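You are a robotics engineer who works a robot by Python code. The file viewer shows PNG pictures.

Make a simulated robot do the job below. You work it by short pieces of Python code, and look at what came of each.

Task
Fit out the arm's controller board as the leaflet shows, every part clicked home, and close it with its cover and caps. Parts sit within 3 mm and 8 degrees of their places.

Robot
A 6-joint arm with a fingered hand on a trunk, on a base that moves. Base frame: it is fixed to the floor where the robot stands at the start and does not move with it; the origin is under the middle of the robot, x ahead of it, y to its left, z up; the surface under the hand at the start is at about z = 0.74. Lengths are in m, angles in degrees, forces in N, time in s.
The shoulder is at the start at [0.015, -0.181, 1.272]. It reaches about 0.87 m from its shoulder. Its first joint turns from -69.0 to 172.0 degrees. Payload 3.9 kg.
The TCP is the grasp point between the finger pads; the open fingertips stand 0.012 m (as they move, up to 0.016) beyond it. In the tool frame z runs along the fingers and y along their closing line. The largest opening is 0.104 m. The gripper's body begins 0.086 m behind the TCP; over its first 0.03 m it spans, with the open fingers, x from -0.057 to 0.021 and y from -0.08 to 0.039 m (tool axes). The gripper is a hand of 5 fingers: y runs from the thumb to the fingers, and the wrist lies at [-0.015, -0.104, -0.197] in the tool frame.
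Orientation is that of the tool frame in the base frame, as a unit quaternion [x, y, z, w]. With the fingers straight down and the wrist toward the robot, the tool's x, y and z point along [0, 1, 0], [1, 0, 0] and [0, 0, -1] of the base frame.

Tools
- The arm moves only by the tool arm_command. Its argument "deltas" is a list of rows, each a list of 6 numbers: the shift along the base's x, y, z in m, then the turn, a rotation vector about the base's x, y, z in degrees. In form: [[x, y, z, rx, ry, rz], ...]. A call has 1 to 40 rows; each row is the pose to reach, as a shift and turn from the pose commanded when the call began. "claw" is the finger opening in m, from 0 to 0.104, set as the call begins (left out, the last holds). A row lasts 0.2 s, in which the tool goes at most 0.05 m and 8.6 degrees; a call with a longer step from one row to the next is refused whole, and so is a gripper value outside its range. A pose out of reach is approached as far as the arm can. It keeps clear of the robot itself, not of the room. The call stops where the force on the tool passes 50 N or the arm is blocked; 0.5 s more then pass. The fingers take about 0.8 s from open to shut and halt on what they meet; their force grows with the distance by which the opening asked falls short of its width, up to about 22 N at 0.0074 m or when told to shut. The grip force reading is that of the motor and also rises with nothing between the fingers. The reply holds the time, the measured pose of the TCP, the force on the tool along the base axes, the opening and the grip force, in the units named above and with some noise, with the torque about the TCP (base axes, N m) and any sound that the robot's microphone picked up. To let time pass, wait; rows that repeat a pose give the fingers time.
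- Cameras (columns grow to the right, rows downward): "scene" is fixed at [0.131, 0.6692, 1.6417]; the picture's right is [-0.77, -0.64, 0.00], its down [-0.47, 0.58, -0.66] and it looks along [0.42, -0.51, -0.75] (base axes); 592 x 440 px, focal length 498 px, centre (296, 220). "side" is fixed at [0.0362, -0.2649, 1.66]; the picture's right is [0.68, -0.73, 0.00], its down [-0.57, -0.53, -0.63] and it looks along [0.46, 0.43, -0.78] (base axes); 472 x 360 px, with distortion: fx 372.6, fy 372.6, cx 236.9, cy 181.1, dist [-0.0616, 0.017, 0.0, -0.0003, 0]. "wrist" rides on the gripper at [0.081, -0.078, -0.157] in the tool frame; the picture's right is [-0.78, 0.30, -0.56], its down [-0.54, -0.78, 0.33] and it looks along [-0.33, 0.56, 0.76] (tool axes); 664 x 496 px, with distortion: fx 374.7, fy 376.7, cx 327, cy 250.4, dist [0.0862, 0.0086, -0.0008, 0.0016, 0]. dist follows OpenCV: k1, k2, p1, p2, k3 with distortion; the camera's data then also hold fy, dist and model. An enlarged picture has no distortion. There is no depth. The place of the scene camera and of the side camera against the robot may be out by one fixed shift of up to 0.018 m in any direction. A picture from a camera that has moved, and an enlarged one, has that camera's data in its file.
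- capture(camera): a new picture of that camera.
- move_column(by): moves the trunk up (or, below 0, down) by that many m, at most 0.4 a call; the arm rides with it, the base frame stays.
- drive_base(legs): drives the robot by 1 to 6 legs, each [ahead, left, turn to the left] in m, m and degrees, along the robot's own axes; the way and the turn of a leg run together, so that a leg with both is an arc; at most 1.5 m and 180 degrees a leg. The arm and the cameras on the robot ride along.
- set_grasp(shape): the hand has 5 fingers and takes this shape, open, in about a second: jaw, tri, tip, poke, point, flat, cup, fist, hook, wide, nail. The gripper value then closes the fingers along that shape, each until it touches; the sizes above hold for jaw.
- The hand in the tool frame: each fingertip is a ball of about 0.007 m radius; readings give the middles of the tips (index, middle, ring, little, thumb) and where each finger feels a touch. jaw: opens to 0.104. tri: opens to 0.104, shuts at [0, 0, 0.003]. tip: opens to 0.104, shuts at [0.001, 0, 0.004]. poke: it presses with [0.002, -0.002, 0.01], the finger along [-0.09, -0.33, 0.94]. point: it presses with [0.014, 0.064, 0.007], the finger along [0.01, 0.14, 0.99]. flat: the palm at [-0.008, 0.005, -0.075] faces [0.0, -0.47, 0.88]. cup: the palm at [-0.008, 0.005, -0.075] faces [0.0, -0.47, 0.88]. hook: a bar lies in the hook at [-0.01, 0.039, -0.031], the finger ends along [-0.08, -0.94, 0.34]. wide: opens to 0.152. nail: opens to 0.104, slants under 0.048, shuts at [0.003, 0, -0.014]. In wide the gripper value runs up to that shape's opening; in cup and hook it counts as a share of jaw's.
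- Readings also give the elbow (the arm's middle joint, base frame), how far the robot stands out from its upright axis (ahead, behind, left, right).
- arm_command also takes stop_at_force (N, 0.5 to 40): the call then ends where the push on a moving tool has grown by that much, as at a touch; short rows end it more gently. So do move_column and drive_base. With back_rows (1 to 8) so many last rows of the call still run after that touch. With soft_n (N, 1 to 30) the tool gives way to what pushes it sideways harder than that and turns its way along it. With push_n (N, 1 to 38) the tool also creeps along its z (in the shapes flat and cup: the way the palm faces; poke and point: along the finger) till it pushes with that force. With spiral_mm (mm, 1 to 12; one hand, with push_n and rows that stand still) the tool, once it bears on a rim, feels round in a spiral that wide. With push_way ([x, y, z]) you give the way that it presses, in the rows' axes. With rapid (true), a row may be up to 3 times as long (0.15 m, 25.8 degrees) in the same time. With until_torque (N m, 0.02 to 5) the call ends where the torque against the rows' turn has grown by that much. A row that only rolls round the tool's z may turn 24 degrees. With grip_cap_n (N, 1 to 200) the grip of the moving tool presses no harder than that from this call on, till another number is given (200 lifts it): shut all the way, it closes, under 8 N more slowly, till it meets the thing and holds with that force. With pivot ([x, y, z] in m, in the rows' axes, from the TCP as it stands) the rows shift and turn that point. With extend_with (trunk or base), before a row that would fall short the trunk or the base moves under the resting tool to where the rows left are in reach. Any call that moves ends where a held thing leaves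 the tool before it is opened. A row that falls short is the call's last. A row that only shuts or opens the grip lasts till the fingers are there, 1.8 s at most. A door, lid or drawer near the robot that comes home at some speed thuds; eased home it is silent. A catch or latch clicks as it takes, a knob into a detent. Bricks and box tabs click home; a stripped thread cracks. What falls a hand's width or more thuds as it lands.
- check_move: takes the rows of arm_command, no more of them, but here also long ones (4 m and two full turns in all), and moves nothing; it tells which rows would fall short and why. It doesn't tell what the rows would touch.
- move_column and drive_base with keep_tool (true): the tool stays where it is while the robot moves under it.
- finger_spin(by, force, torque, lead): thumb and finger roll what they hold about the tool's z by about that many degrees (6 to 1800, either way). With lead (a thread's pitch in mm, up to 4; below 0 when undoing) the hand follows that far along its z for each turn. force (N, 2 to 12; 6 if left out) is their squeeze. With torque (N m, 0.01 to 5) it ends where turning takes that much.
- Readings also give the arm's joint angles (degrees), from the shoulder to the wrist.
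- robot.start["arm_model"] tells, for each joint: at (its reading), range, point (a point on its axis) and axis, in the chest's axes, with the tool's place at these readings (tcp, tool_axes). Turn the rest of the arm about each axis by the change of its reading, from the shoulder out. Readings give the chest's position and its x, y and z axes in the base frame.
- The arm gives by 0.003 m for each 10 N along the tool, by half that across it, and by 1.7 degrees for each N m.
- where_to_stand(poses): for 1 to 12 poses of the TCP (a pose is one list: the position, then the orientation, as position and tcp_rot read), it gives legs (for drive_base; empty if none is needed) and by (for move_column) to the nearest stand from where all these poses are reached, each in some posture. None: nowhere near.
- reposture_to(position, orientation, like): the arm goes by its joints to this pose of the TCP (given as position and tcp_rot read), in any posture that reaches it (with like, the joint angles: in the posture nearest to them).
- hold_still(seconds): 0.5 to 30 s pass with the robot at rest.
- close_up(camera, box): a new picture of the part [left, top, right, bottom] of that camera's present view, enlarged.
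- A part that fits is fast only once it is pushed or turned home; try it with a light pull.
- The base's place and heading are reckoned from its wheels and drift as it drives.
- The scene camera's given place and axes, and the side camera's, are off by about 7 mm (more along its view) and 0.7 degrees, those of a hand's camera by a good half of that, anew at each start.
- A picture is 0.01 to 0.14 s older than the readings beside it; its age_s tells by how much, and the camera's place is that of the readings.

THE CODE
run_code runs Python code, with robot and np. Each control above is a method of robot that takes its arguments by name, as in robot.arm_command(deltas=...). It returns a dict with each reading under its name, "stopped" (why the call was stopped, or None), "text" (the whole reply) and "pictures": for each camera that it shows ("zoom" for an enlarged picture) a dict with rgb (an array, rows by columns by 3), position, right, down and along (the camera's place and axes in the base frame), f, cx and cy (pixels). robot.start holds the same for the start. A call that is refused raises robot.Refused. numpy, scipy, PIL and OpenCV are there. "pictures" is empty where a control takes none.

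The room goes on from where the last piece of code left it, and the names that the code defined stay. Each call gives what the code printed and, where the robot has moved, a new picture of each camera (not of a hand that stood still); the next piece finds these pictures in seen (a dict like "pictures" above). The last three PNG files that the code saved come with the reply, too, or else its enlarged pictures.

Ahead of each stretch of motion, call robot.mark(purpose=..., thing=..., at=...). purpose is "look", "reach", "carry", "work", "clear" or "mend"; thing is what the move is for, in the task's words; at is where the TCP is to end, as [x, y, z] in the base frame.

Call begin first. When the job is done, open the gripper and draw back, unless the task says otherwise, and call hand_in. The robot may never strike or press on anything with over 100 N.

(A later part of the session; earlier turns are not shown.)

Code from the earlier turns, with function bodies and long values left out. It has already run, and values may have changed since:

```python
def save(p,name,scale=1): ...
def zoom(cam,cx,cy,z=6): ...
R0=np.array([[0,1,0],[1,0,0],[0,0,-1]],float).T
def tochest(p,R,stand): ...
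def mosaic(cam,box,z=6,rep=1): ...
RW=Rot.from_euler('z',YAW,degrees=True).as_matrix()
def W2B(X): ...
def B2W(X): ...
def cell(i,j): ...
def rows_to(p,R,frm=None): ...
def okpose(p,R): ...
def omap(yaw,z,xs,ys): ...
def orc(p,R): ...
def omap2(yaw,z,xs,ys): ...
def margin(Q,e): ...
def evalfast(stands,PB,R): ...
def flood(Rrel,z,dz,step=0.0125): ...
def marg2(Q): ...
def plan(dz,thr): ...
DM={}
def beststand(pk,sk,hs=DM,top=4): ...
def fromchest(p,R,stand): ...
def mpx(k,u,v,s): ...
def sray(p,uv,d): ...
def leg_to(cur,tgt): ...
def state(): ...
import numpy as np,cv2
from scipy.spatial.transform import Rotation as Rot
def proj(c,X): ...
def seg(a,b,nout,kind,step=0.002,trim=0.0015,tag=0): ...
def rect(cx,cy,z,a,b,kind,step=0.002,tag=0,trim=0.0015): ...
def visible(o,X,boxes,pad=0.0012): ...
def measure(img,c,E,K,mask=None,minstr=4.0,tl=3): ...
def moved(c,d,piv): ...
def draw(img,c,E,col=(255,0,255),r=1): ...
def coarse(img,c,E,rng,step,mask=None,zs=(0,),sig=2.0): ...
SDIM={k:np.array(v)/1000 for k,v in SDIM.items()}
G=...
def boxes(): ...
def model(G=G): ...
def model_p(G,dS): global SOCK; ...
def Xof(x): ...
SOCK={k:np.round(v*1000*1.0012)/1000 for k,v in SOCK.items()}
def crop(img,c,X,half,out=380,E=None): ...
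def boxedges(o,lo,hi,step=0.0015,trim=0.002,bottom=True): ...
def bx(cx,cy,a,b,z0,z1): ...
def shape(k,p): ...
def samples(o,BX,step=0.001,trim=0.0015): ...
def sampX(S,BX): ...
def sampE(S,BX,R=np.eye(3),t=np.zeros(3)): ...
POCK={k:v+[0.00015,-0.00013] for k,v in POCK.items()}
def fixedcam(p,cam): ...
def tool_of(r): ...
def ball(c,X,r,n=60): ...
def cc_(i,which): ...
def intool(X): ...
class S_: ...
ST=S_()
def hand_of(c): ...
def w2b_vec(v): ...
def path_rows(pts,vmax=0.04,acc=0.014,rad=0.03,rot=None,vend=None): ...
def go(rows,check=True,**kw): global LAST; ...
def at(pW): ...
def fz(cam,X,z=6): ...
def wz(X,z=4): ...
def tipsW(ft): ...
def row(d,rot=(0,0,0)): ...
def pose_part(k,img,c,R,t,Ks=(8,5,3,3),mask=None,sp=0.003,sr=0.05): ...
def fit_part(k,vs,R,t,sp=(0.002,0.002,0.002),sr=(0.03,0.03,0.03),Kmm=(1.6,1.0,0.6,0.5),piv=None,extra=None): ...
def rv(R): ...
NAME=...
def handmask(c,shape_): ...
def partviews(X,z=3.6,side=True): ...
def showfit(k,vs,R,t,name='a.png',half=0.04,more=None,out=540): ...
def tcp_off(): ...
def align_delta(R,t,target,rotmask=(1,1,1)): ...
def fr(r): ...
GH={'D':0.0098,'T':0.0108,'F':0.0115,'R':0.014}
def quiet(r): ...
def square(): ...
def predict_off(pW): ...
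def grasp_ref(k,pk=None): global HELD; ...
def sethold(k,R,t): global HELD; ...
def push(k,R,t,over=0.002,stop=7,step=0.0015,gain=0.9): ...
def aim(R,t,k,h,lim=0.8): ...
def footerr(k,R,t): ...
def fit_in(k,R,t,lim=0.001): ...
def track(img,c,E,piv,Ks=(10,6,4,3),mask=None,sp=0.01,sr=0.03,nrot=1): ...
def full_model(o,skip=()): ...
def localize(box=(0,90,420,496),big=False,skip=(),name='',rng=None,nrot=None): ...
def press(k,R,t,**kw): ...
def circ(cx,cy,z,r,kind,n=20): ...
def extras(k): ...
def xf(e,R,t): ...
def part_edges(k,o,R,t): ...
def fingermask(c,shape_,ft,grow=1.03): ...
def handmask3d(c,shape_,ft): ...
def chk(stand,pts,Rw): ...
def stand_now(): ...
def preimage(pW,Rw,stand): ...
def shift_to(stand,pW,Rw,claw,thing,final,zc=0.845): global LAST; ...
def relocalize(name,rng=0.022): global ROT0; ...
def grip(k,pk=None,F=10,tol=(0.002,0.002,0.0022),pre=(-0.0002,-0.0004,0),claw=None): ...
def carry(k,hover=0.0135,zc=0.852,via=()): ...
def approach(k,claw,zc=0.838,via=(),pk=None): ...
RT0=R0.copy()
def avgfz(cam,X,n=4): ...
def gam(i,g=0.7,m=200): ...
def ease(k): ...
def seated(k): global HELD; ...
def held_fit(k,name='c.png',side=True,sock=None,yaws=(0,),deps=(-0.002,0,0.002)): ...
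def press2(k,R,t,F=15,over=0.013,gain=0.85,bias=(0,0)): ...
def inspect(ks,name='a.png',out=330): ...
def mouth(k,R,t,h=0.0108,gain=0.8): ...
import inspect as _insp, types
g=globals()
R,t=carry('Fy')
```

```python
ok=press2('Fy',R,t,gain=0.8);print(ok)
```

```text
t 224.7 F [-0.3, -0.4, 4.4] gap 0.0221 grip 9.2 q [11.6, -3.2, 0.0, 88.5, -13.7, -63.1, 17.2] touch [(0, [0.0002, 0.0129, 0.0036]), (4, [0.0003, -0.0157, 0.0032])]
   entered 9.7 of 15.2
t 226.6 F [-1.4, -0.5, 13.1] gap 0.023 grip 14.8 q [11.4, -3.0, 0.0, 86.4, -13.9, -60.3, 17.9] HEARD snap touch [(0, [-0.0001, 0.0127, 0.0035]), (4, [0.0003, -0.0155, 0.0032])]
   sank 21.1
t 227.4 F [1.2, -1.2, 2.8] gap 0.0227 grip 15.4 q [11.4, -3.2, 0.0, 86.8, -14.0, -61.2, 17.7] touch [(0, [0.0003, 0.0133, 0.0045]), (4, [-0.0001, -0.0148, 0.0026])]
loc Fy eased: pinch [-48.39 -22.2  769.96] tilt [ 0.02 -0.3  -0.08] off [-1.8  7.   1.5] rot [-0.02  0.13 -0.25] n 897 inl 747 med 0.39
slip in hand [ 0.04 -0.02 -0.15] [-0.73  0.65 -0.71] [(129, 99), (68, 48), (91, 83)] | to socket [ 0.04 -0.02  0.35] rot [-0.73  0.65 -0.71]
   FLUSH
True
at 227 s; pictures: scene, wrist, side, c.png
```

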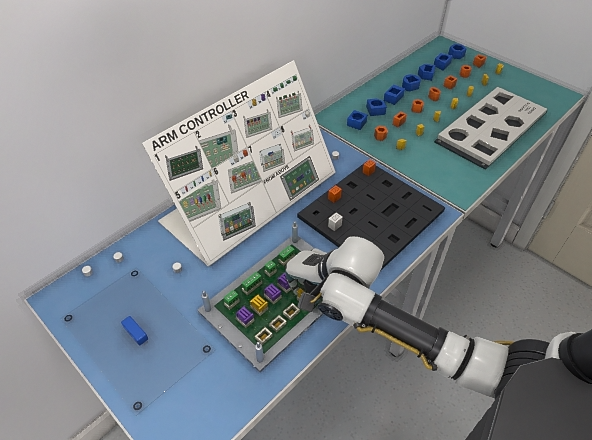

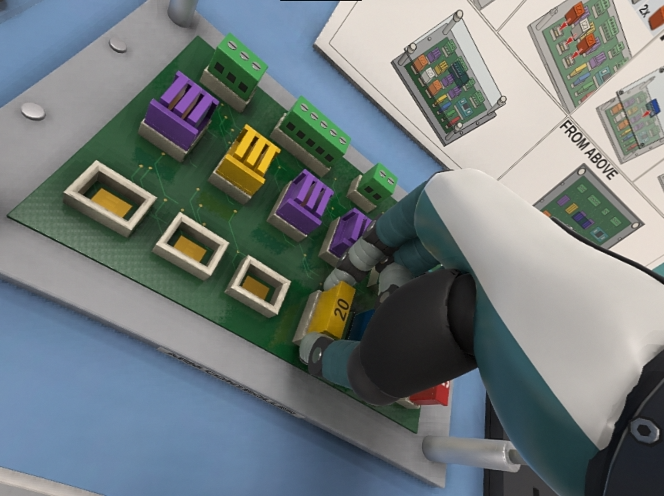

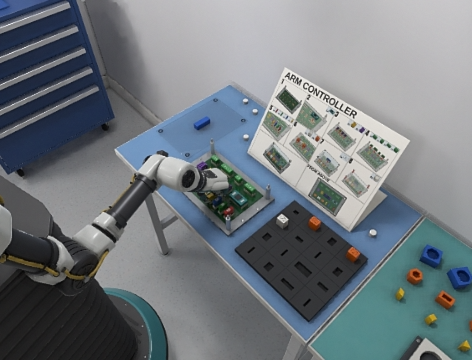

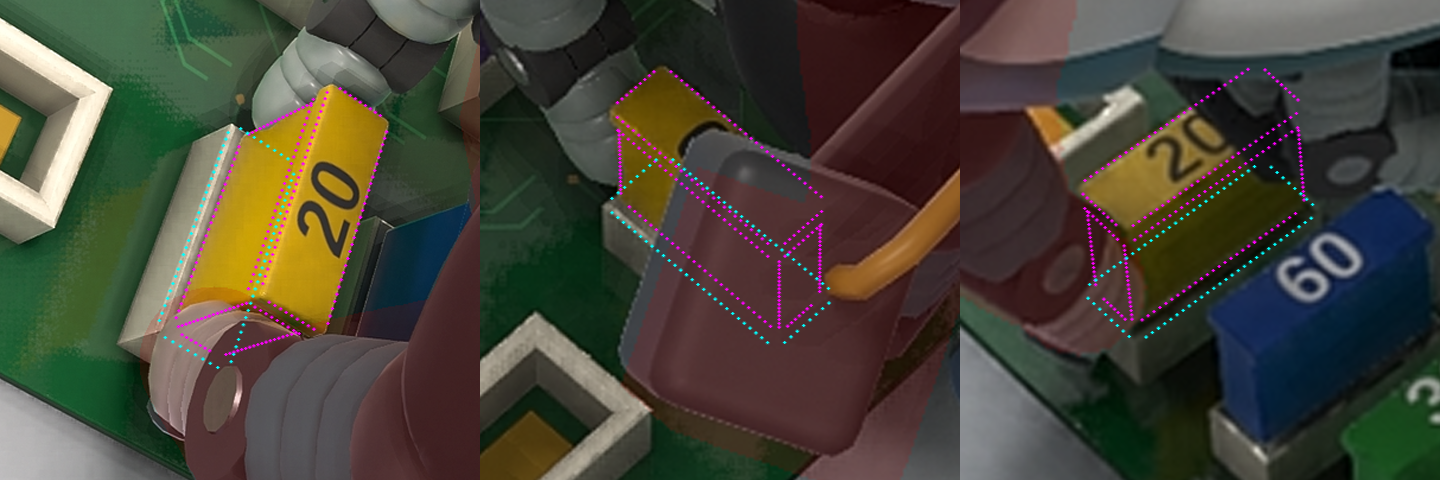

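```python
a=zoom('wrist',575,45,5)['rgb'];b=zoom('wrist',445,80,4)['rgb']
save(np.hstack([a,b]),'a.png')
im=[]
for u,v in((243,175),(272,156),(304,139),(300,180)):
    im.append(np.mean([zoom('scene',u,v,6)['rgb'] for _ in range(3)],0).astype(np.uint8))
save(np.vstack([np.hstack(im[:2]),np.hstack(im[2:])]),'b.png')
beststand(['R1','R2','R3'],['R1','R2','R3'])
print(list(DM.keys()))
```

```text
[27.936 -0.145  0.145 40.   ] {'pR1': 42, 'pR2': 92, 'pR3': 28, 'sR1': 30, 'sR2': 51, 'sR3': 57}
[18.714 -0.13   0.2   35.   ] {'pR1': 41, 'pR2': 96, 'pR3': 19, 'sR1': 19, 'sR2': 27, 'sR3': 42}
[ 4.677 -0.065  0.34  30.   ] {'pR1': 31, 'pR2': 7, 'pR3': 5, 'sR1': 5, 'sR2': 21, 'sR3': 43}
[-5.    -0.105  0.075 10.   ] {'pR1': -5, 'pR2': 10, 'pR3': 7, 'sR1': -5, 'sR2': -5, 'sR3': -5}

[10, 15, 20, 25, 30, 35, 40]
at 227 s; pictures: a.png, b.png
```

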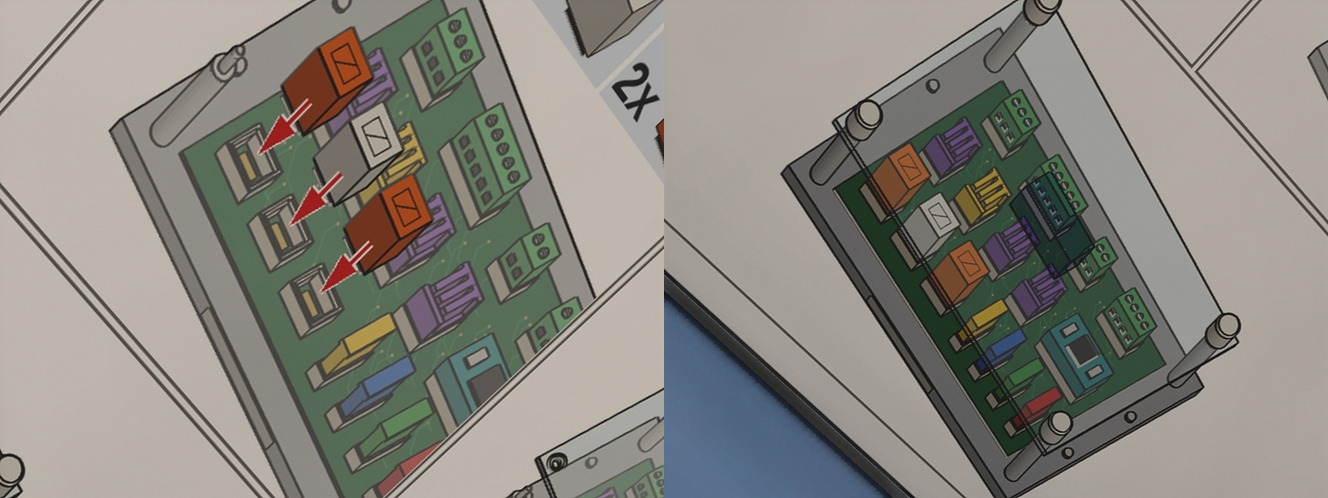

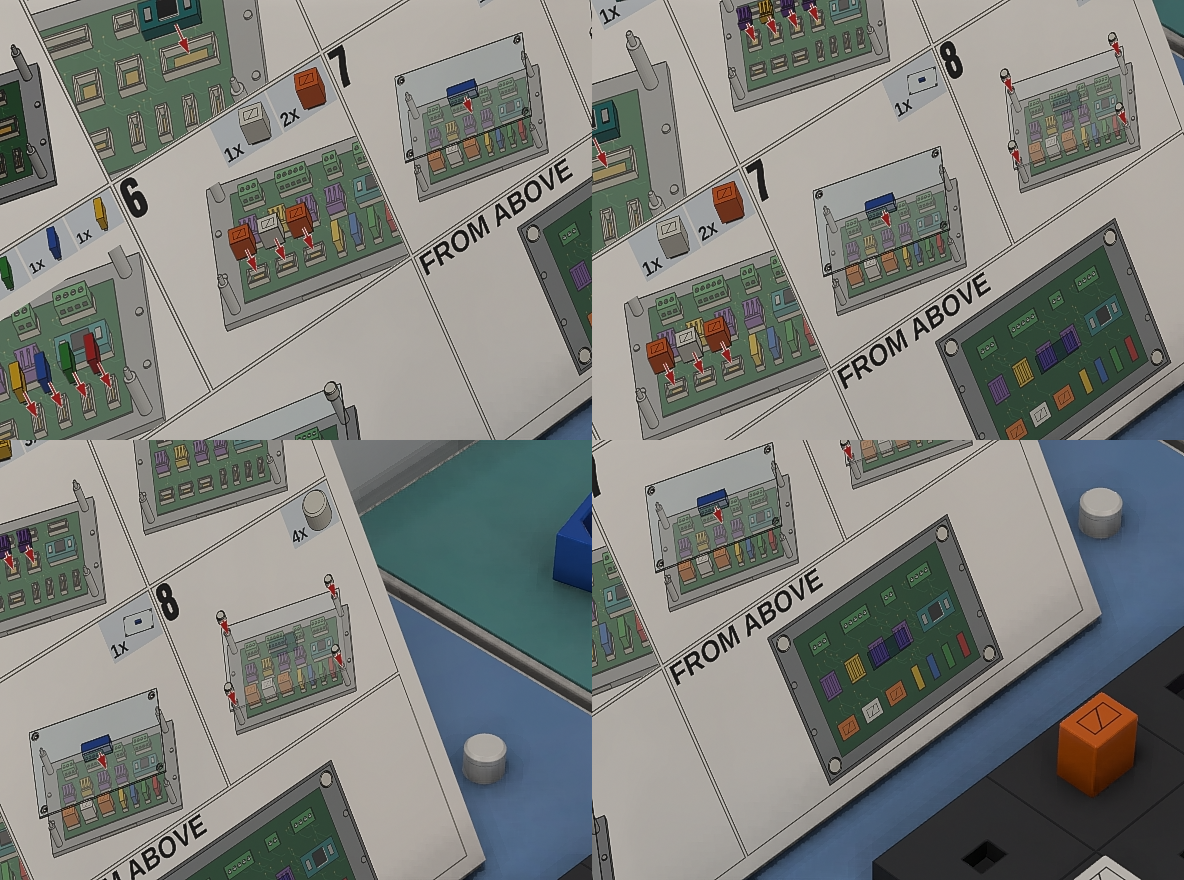

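```python
S3=(-0.145,0.147,40,0)
for k in('R1','R2','R3'):
    print(k,chk(S3,[np.r_[POCK[k],0.85],np.r_[POCK[k],0.80],np.r_[POCK[k],0.766]],RT0),chk(S3,[np.r_[SOCK[k],0.852],np.r_[SOCK[k],0.79],np.r_[SOCK[k],0.765]],RT0))
    print('   path',[m for q,m in chk(S3,[np.r_[POCK[k]*(1-u)+SOCK[k]*u,0.852] for u in np.linspace(0,1,11)],RT0)])
def sweep(pW,Rw,stand,n=6):
    cur=stand_now();leg=leg_to(cur[:3],stand[:3]);pc,Rc=tochest(W2B(np.array(pW)-ST.off),RW@Rw,stand);out=[]
    for u in np.linspace(0,1,n):
        th=np.radians(leg[2])*u
        V=np.array([[np.sin(th),-(1-np.cos(th))],[1-np.cos(th),np.sin(th)]])/th if abs(th)>1e-9 else np.eye(2)
        d=V@np.array(leg[:2])*u;c,s=np.cos(np.radians(cur[2])),np.sin(np.radians(cur[2]))
        st=(cur[0]+c*d[0]-s*d[1],cur[1]+s*d[0]+c*d[1],cur[2]+np.degrees(th),0)
        pb,Rb=fromchest(pc,Rc,st);out.append(np.r_[(B2W(pb)+ST.off)*1000,rv(RW.T@Rb@R0.T)[2],B2W([st[0],st[1],0])[:2]*1000].round(0))
    return np.array(out)
for p in([0.07,-0.26,0.845],[0.03,-0.2,0.845],[0.0,-0.1,0.85],[-0.03,0.0,0.85]):
    print(sweep(p,RT0,S3),chk(S3,[p],RT0))
```

```text
R1 [([11, 47, 74, -59], 23), ([13, 41, 65, -52], 18), ([16, 38, 57, -46], 14)] [([34, -6, 64, -73], 11), ([34, -5, 53, -62], 12), ([35, -5, 46, -58], 9)]
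   path [23, 25, 26, 27, 27, 26, 25, 24, 21, 16, 11]
R2 [([6, 40, 89, -68], 30), ([7, 35, 81, -61], 26), ([8, 32, 74, -55], 23)] [([29, -3, 73, -75], 13), ([28, -3, 62, -65], 13), ([28, -2, 57, -61], 13)]
   path [30, 30, 30, 30, 30, 29, 28, 25, 21, 16, 13]
R3 [([-10, 65, 71, -41], 21), ([0, 55, 61, -39], 16), ([6, 50, 52, -36], 11)] [([25, 0, 80, -77], 15), ([23, 1, 71, -67], 15), ([23, 1, 66, -63], 15)]
   path [21, 25, 28, 30, 31, 32, 32, 31, 30, 23, 15]
[[ -30. -371.  845.  -29. -616.   63.]
 [  -6. -353.  845.  -23. -633.   18.]
 [  17. -333.  845.  -18. -646.  -28.]
 [  37. -310.  845.  -12. -654.  -75.]
 [  55. -286.  845.   -6. -658. -122.]
 [  70. -260.  845.    0. -656. -170.]] [([6, 45, 82, -62], 27)]
[[ -36. -299.  845.  -29. -616.   63.]
 [ -19. -282.  845.  -23. -633.   18.]
 [  -4. -264.  845.  -18. -646.  -28.]
 [  10. -244.  845.  -12. -654.  -75.]
 [  21. -222.  845.   -6. -658. -122.]
 [  30. -200.  845.    0. -656. -170.]] [([7, 36, 90, -70], 30)]
[[ -13. -197.  850.  -29. -616.   63.]
 [  -7. -178.  850.  -23. -633.   18.]
 [  -2. -159.  850.  -18. -646.  -28.]
 [   1. -140.  850.  -12. -654.  -75.]
 [   1. -120.  850.   -6. -658. -122.]
 [  -0. -100.  850.    0. -656. -170.]] [([17, 19, 88, -77], 29)]
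[[  10.  -95.  850.  -29. -616.   63.]
 [   6.  -75.  850.  -23. -633.   18.]
 [  -0.  -55.  850.  -18. -646.  -28.]
 [  -8.  -36.  850.  -12. -654.  -75.]
 [ -18.  -17.  850.   -6. -658. -122.]
 [ -30.    0.  850.    0. -656. -170.]] [([25, 4, 79, -76], 21)]
at 227 s; pictures: none, as the robot has not moved
```

```python
shift_to(S3,[0.075,-0.265,0.845],RT0,0.034,NAME['R1'],np.r_[POCK['R1'],G['zt']+GH['R']])
LAST=robot.hold_still(seconds=0.5)
relocalize('S3')
save(draw(ST.img,ST.c,ST.E),'a.png',0.7)
```

```text
pre-image [-0.0285 -0.3778  0.845 ]
t 231.7 F [0.5, 1.1, -0.8] gap 0.0352 grip 0.1 q [2.8, 47.2, 0.0, 85.5, 20.6, -62.0, 48.2]
t 233.9 F [0.5, -0.2, -0.7] gap 0.0352 grip 0.2 q [2.8, 47.1, 0.0, 85.9, 20.2, -62.3, 48.3]
[-0.1374, 0.1542, 38.7]
loc S3: pinch [  74.55 -270.51  843.23] tilt [-0.07  0.38 -0.12] off [-0.4 13.9  1.6] rot [-0.12  0.14  0.58] n 434 inl 369 med 0.23
heading error 0.47
at 234 s; pictures: scene, wrist, side, a.png
```

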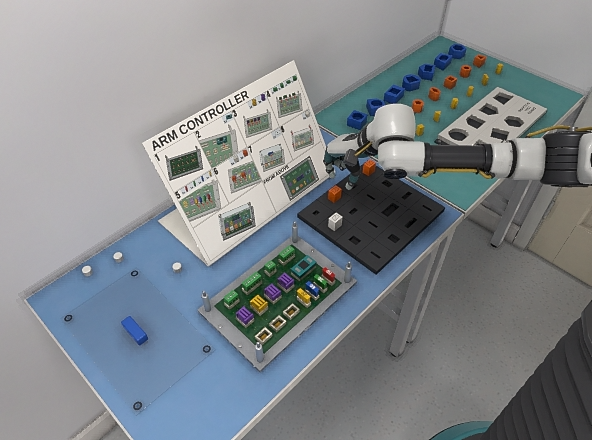

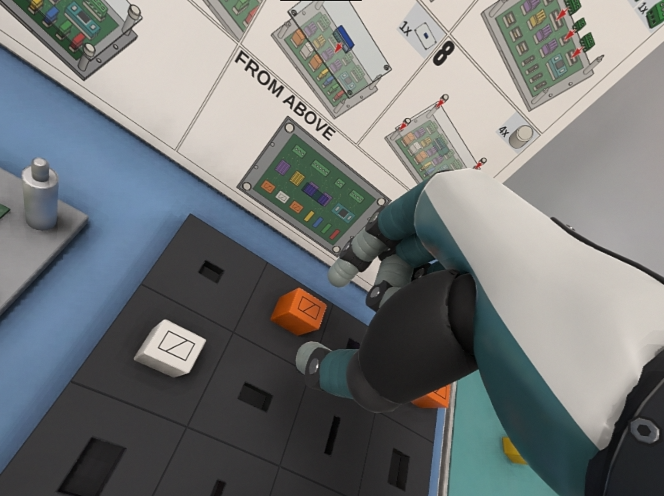

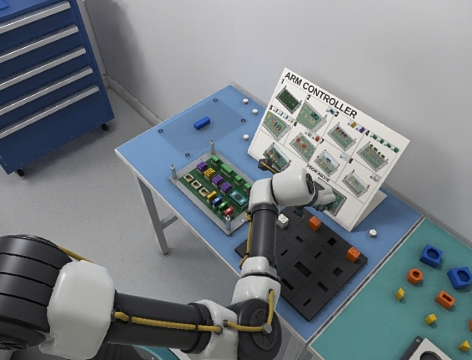

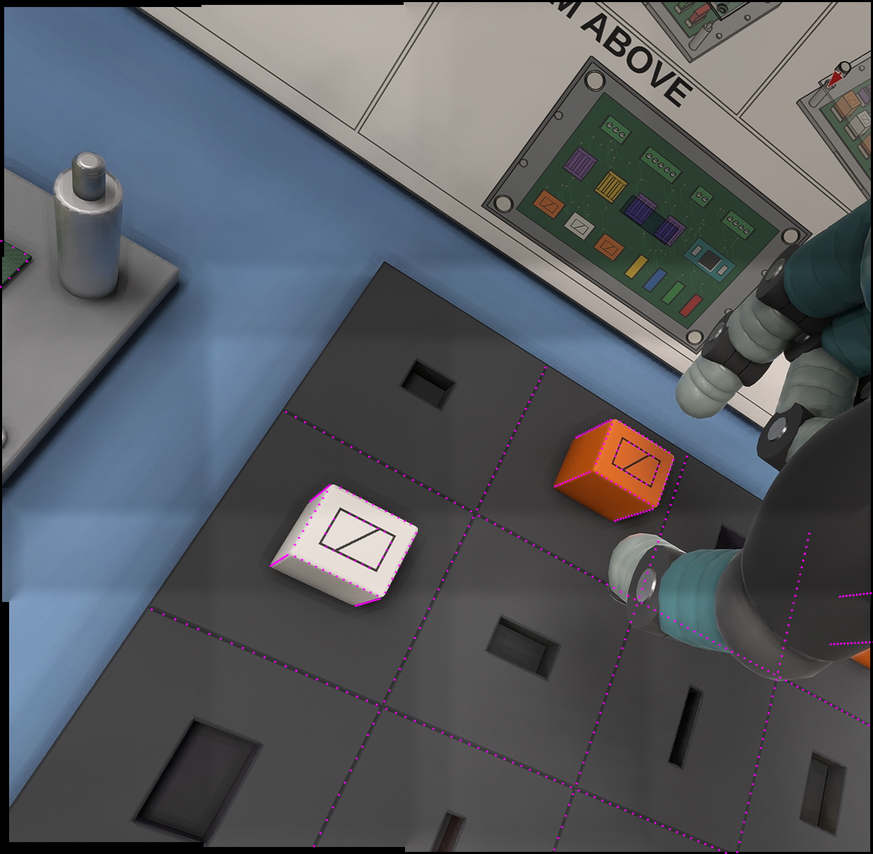

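```python
S=stand_now()
for k in('R1','R2','R3'):
    print(k,chk(S,[np.r_[POCK[k],0.766]],RT0),chk(S,[np.r_[SOCK[k],0.852],np.r_[SOCK[k],0.79],np.r_[SOCK[k],0.765]],RT0))
print(POCK['R1'],G['zt']+GH['R'])
r=grip('R1',F=10,tol=(0.002,0.002,0.0025))
```

```text
R1 [([14, 39, 59, -46], 15)] [([32, -6, 68, -73], 9), ([31, -6, 57, -64], 9), ([32, -5, 51, -59], 10)]
R2 [([6, 32, 76, -55], 24)] [([27, -3, 76, -76], 11), ([26, -3, 66, -66], 11), ([26, -3, 61, -62], 11)]
R3 [([5, 51, 53, -36], 12)] [([23, 0, 83, -78], 14), ([21, 0, 74, -68], 13), ([21, 0, 69, -63], 13)]
[ 0.1002 -0.2861] 0.7690653720484879
t 236.7 F [0.14, -0.47, -0.22] gap 0.0352 grip 0.0 q [11.3, 39.3, 0.0, 64.3, 16.7, -48.4, 38.4]
loc R1 down: pinch [ 100.67 -287.17  769.58] tilt [ 0.02 -0.25 -0.01] off [ 1.2 13.5  0.9] rot [-0.11  0.07  0.51] n 331 inl 244 med 0.57
   err [ 0.48 -1.07  0.51]
t 238.1 F [-0.01, 0.34, -0.03] gap 0.0162 grip 9.8 q [11.3, 39.3, 0.0, 64.3, 16.7, -48.4, 38.5] touch [(0, [0.0009, 0.0102, 0.0033]), (4, [0.0003, -0.01, 0.0023])]
loc R1 held: pinch [ 100.59 -287.26  769.49] tilt [-0.02 -0.25 -0.02] off [ 1.2 13.5  1. ] rot [-0.11  0.08  0.51] n 319 inl 238 med 0.57
in pocket: shift [-0.19 -0.53  0.13] rot [-0.82 -0.12  2.03] [(188, 139), (210, 182)] in hand [ 0.63 -0.65 14.3 ]
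at 238 s; pictures: scene, wrist, side, a.png
```

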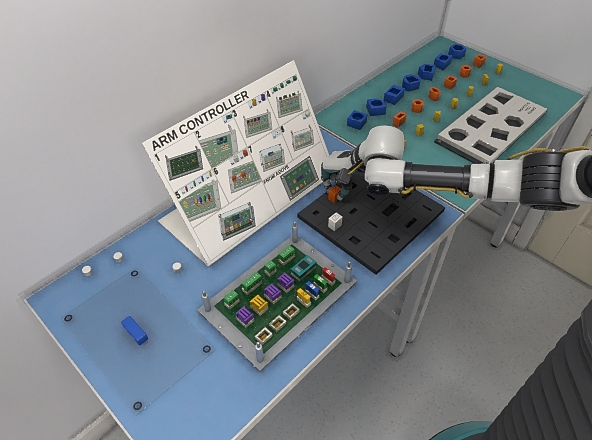

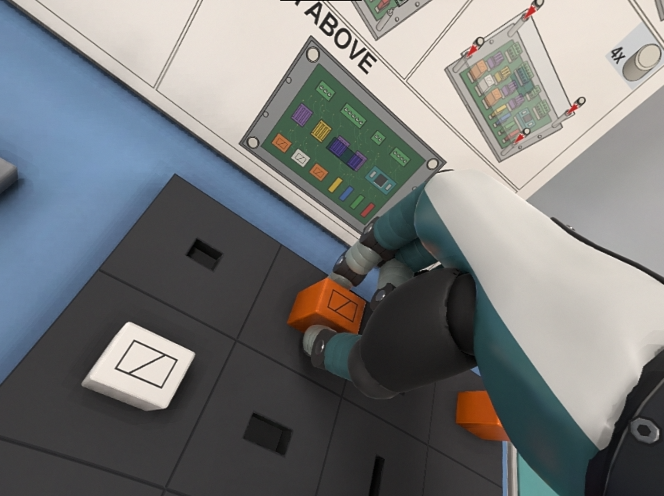

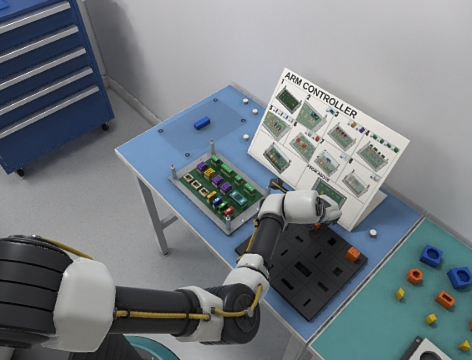

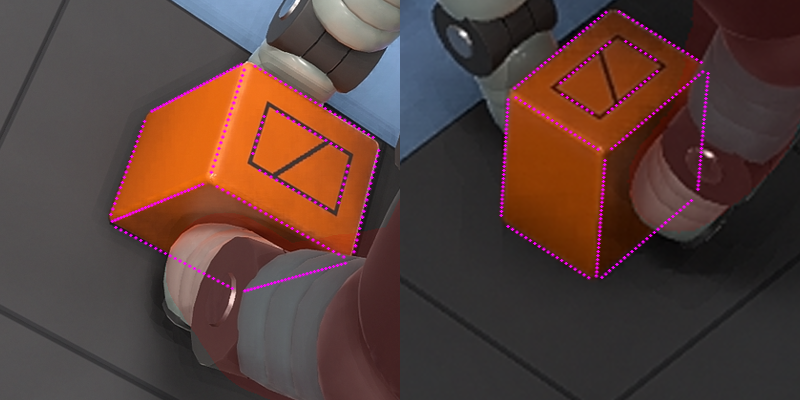

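```python
R,t=carry('R1')
```

```text
t 242.1 F [0.14, 0.23, -0.23] gap 0.0158 grip 10.1 q [31.4, -6.5, 0.0, 57.4, -35.5, -64.1, 55.4] touch [(0, [0.0005, 0.0097, 0.0033]), (4, [-0.0001, -0.0102, 0.0032])]
loc R1 over: pinch [-48.79  89.29 789.88] tilt [ 0.09 -0.21 -0.04] off [-3.9 10.9 -0.1] rot [-0.09  0.02  0.68] n 308 inl 295 med 0.26
slip in hand [-0.89  0.48  0.75] [-0.39  1.56 -0.38] [(189, 113), (93, 73), (182, 149)] | to socket [-0.28  0.43 13.63] rot [-1.08  1.48  1.65]
   foot [-0.46  0.29]
at 242 s; pictures: scene, wrist, side, b.png
```

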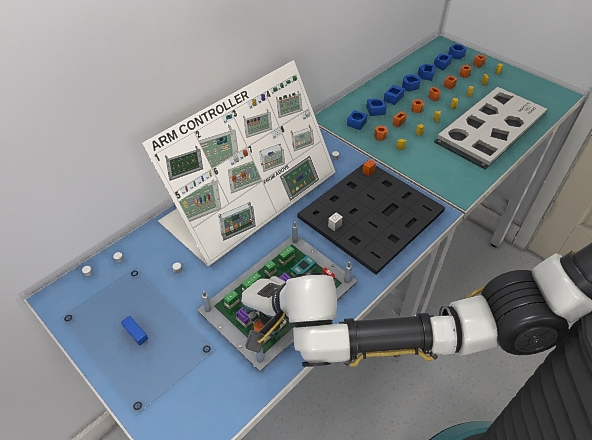

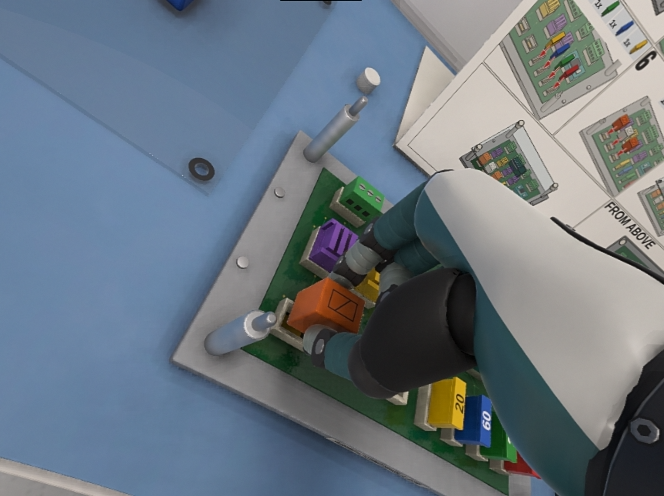

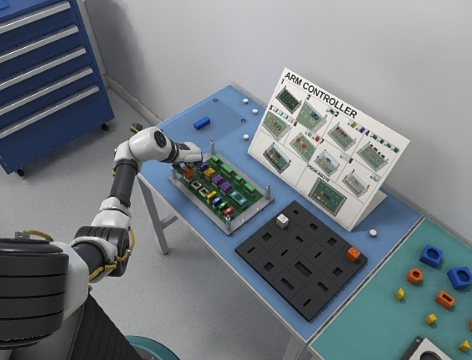

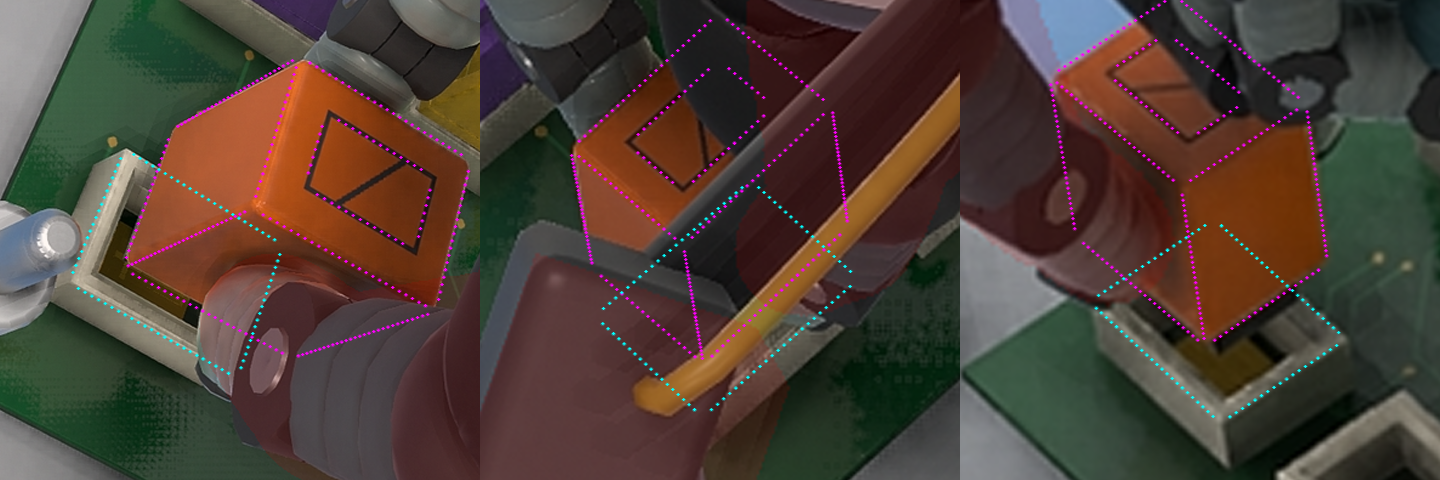

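```python
VIEWS={}
def keep(name,box=(0,0,664,496),z=4):
    p=mosaic('wrist',list(box),z=z);c=ST.c;VIEWS[name]=(p['rgb'],(c[0],c[1],p['f'],p['cx'],p['cy']))
keep('R1 over',(0,0,480,400))
ok=press2('R1',R,t,gain=0.8);print(ok)
```

```text
t 243.5 F [1.0, -1.2, 3.7] gap 0.0159 grip 10.0 q [32.1, -6.6, 0.0, 54.7, -36.8, -63.4, 58.5] touch [(0, [0.0009, 0.0102, 0.0039]), (4, [-0.0004, -0.01, 0.0023])]
   entered 6.8 of 13.6
t 245.6 F [-3.4, -3.8, 15.9] gap 0.0147 grip 14.8 q [32.4, -6.2, 0.0, 51.9, -37.6, -61.1, 60.3] touch [(0, [0.0006, 0.0092, 0.0045]), (4, [-0.0024, -0.0115, 0.0023])]
   sank 16.2
   NO SNAP
False
at 246 s; pictures: scene, wrist, side, 1739_zoom.png, 1740_zoom.png, 1741_zoom.png
```

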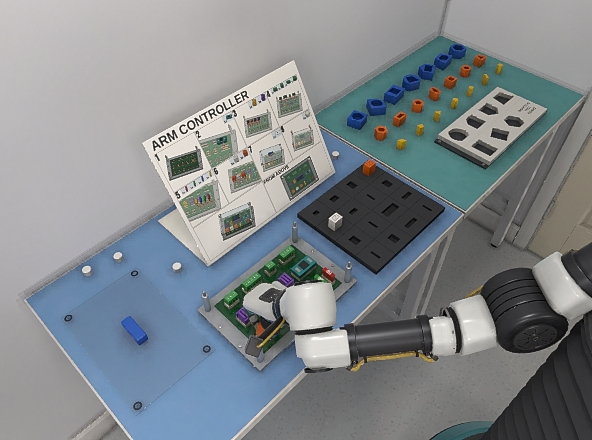

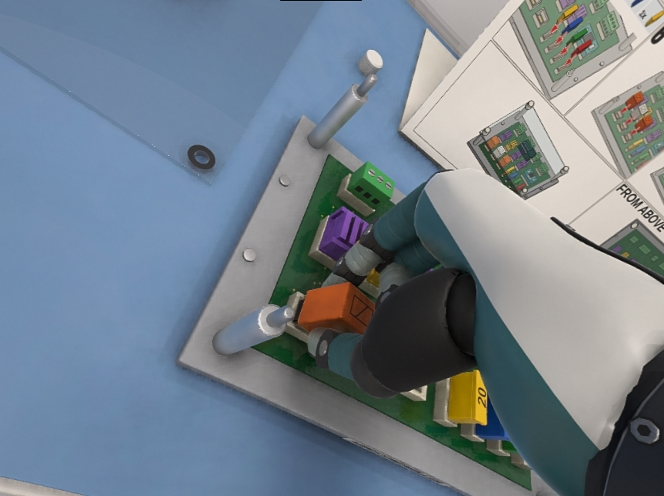

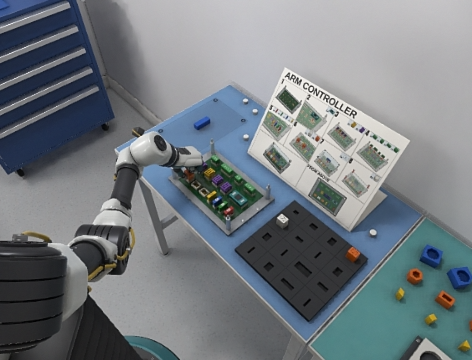

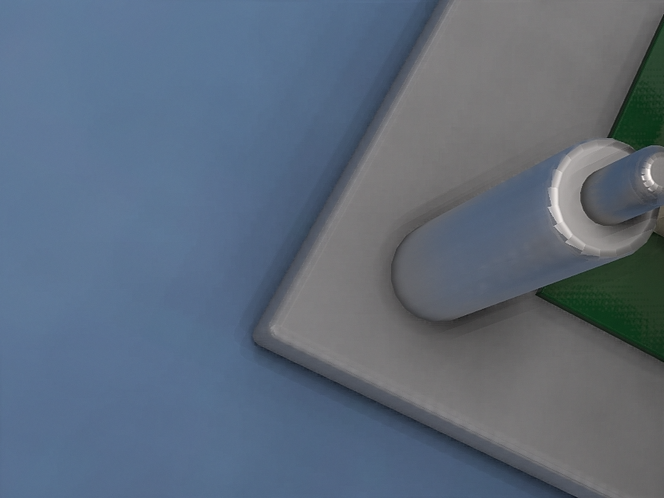

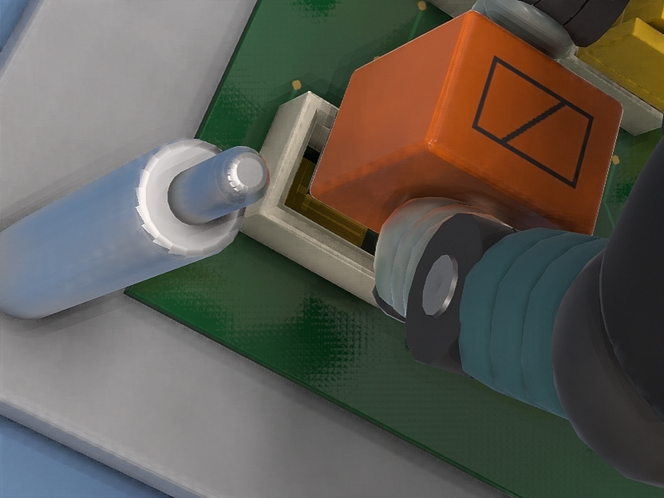

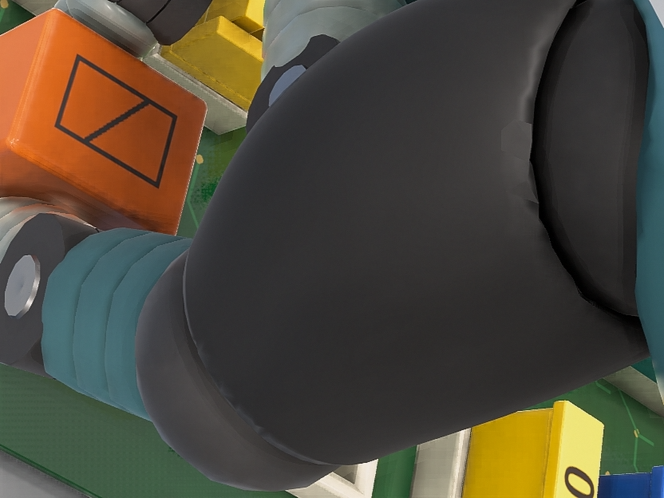

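```python
localize(name='R1 stuck')
X=np.r_[SOCK['R1'],G['zr']+0.012]
vs=partviews(X,side=True)
save(np.hstack([crop(gam(i,0.8,220),c,X,0.032,500)[0] for i,c,_ in vs]),'a.png')
best=None
for rx in(0,10,20,30):
  for dy in(0,-0.003,-0.006):
    for dz in(0.004,0.008):
        Rr=Rot.from_euler('x',rx,degrees=True).as_matrix()
        R,t,info=fit_part('R1',vs,Rr,np.r_[SOCK['R1']+[0,dy],G['zr']+dz],sp=(0.003,0.003,0.003),sr=(0.15,0.08,0.08),Kmm=(3.0,2.0,1.3,0.9,0.6,0.5))
        sc=sum(b for a,b in info)
        if best is None or sc>best[0]:best=(sc,R,t,info)
_,R,t,info=best;print(((t-np.r_[SOCK['R1'],G['zr']])*1000).round(2),rv(R),info)
showfit('R1',vs,R,t,'b.png',half=0.032,more=rect(*SOCK['R1'],G['zr'],*SDIM['R1'],1,0.001),out=500)
print(SDIM['R1'],SDIM['T3'],LAST['text'])
```

```text
loc R1 stuck: pinch [-47.94  88.04 773.55] tilt [ 0.18 -0.71 -1.85] off [-4.7 11.8  0.6] rot [-0.04  0.05  0.54] n 301 inl 275 med 0.24
[-0.21 -1.12  4.07] [14.89  0.76  1.  ] [(157, 135), (70, 48), (177, 122)]
[0.02  0.027] [0.016  0.0275] t: 245.6
position: [0.4796, 0.3427, 0.777]
tcp_rot: [0.751, 0.66, 0.005, 0.004]
force: [-3.4, -3.8, 15.9]
wrist_torque: [-0.01, 0.03, -0.04]
finger_gap: 0.0147
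gripper_force: 14.8
shape: tip
fingertips: [[0.0003, 0.0132, 0.0041], [-0.0079, -0.0024, -0.0594], [-0.0246, -0.0054, -0.0649], [-0.0366, -0.0048, -0.0698], [-0.0017, -0.015, 0.0031]]
touch: [[0.0006, 0.0092, 0.0045], -, -, -, [-0.0024, -0.0115, 0.0023]]
joint angles: [32.4, -6.2, 0.0, 51.9, -37.6, -61.1, 60.3]
elbow: [0.1171, 0.1743, 1.0068]
joints allow a turn about the tool's z of: [30.0, -100.0]
trunk travel left (down, up): [-0.375, 0.083]
robot x, y, heading: [-0.1388, 0.1538, 39.1]
stands out: [0.641, 0.307, 0.284, 0.301]
chest position: [-0.1584, 0.1371, 1.2711]
chest axes: [[0.7791, 0.6266, -0.0179], [-0.6267, 0.7792, 0.0012], [0.0147, 0.0103, 0.9998]]
at 246 s; pictures: a.png, b.png
```

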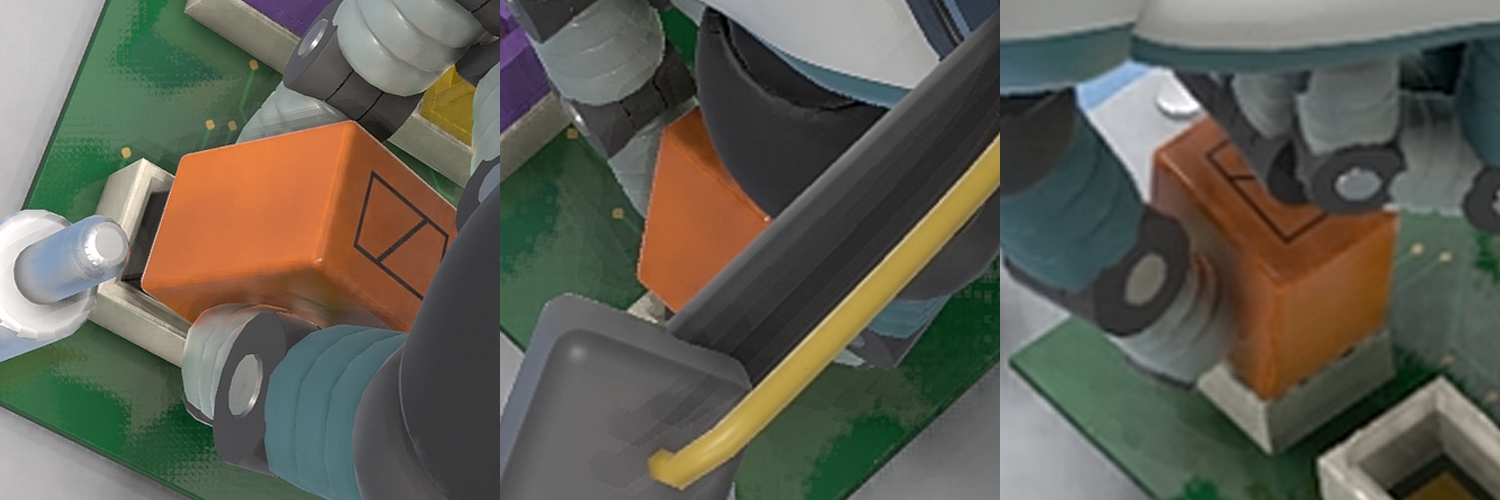

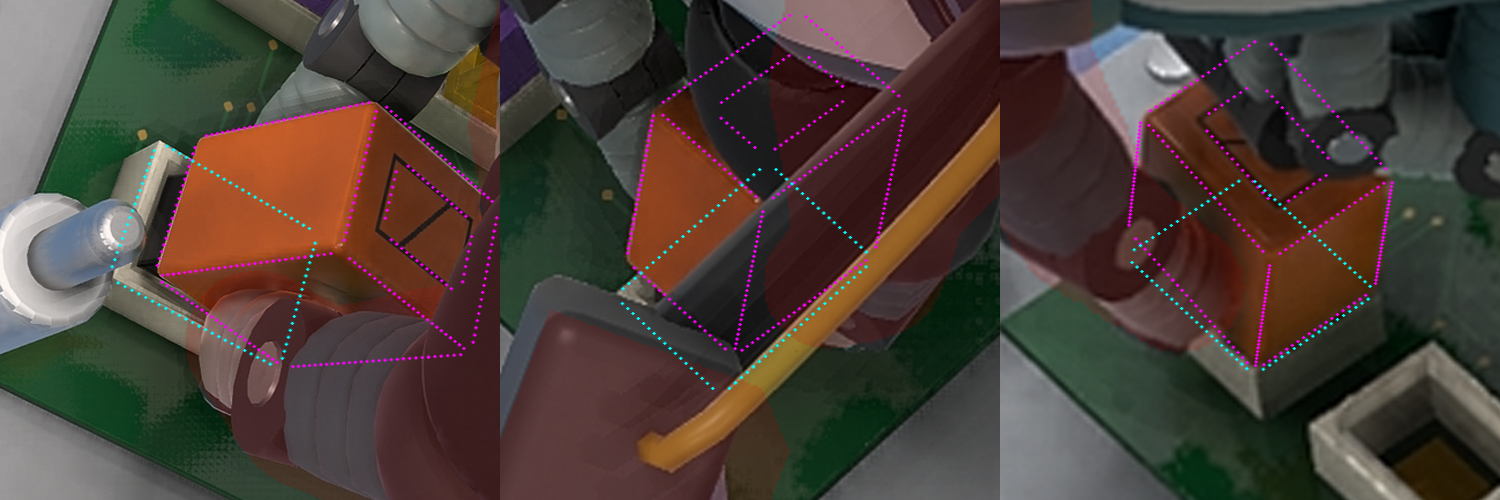

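```python
X=np.r_[SOCK['R1']+[0,0.011],G['zr']+0.001]
i,c=wz(X,6)
a=crop(gam(i,0.6,200),c,X,0.016,700)[0]
i2,c2=avgfz('scene',X,4)
b=crop(gam(i2,0.6,200),c2,X,0.016,700)[0]
save(np.hstack([a,b]),'a.png')
```

```text
at 246 s; pictures: a.png
```

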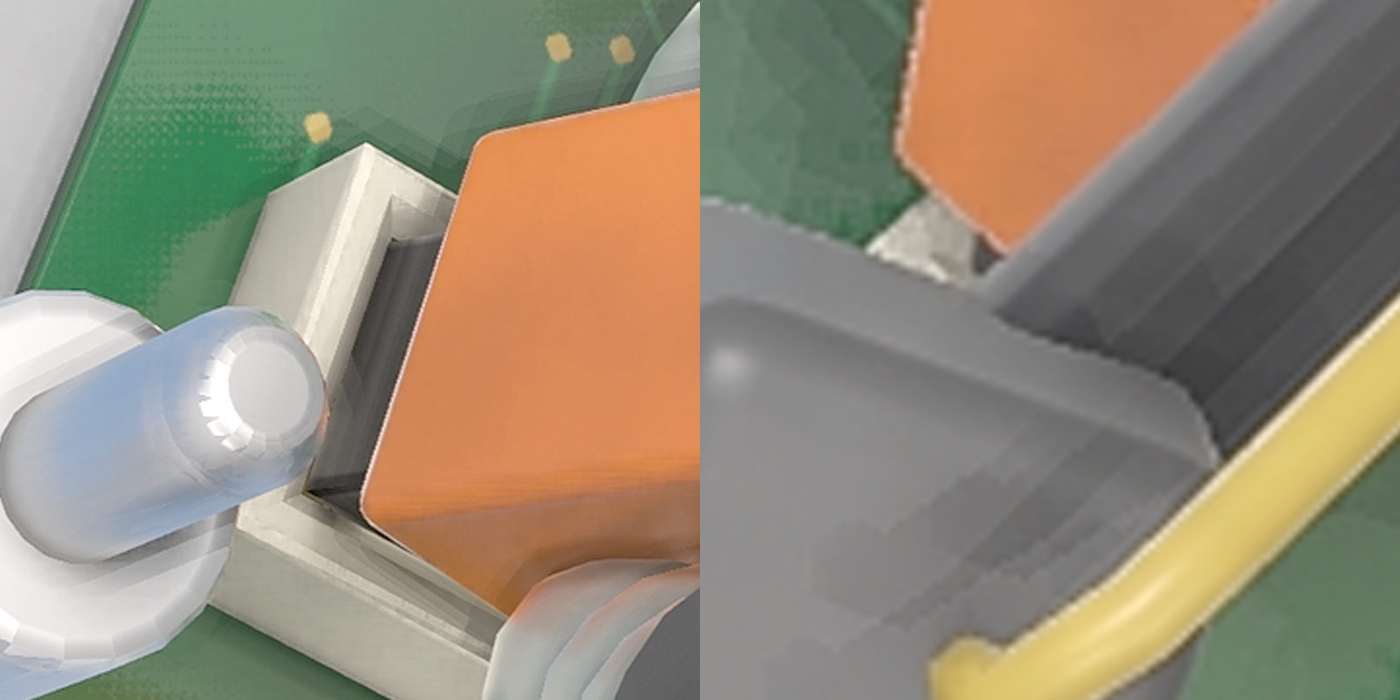

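```python
RR,tR=R.copy(),t.copy()
top=tR+RR@[0,0.009,0.0295];print('press point',top)
robot.mark(purpose='mend',thing=NAME['R1'],at=at(top+[0,0,0.0135]))
go([row([0,0.0003,0.0035]),row([0,0.0006,0.0068]),row([0,0.0006,0.0068])])
p=ST.p+[0,0.0006,0];tgt=top+[0,0,0.0145]
rows=path_rows([[-0.0008,0,0.02],tgt-p],vmax=0.014,acc=0.006,rot=square())
go([row([0,0,0])]*2+rows,claw=0.027)
go([row([0,0,0])]*2,claw=0.0,grip_cap_n=15)
localize(name='R1 top')
X=np.r_[SOCK['R1'],G['zr']+0.018];vs=partviews(X,side=True)
R,t,info=fit_part('R1',vs,RR,tR,sp=(0.003,0.003,0.003),sr=(0.15,0.08,0.08),Kmm=(3.0,2.0,1.3,0.9,0.6,0.5))
print(((t-np.r_[SOCK['R1'],G['zr']])*1000).round(2),rv(R),info)
showfit('R1',vs,R,t,'b.png',half=0.04,more=rect(*SOCK['R1'],G['zr'],*SDIM['R1'],1,0.001),out=500)
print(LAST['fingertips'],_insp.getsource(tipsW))
```

```text
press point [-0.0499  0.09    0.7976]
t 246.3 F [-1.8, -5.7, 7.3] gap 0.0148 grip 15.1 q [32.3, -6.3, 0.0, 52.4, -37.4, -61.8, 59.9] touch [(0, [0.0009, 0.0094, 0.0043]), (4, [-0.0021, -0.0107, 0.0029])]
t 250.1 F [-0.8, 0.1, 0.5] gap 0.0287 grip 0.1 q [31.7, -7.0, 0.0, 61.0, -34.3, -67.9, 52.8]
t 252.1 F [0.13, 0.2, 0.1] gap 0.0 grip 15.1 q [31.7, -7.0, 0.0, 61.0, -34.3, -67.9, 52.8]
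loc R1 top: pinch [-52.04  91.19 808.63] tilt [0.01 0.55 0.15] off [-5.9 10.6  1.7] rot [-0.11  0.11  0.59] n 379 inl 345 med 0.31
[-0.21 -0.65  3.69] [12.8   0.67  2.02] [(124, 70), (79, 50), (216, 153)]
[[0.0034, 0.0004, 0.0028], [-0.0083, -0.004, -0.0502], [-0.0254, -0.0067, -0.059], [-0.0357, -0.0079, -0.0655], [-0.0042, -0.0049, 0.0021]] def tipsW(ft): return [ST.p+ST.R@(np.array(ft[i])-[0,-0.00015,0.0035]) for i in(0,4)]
at 252 s; pictures: scene, wrist, side, b.png
```

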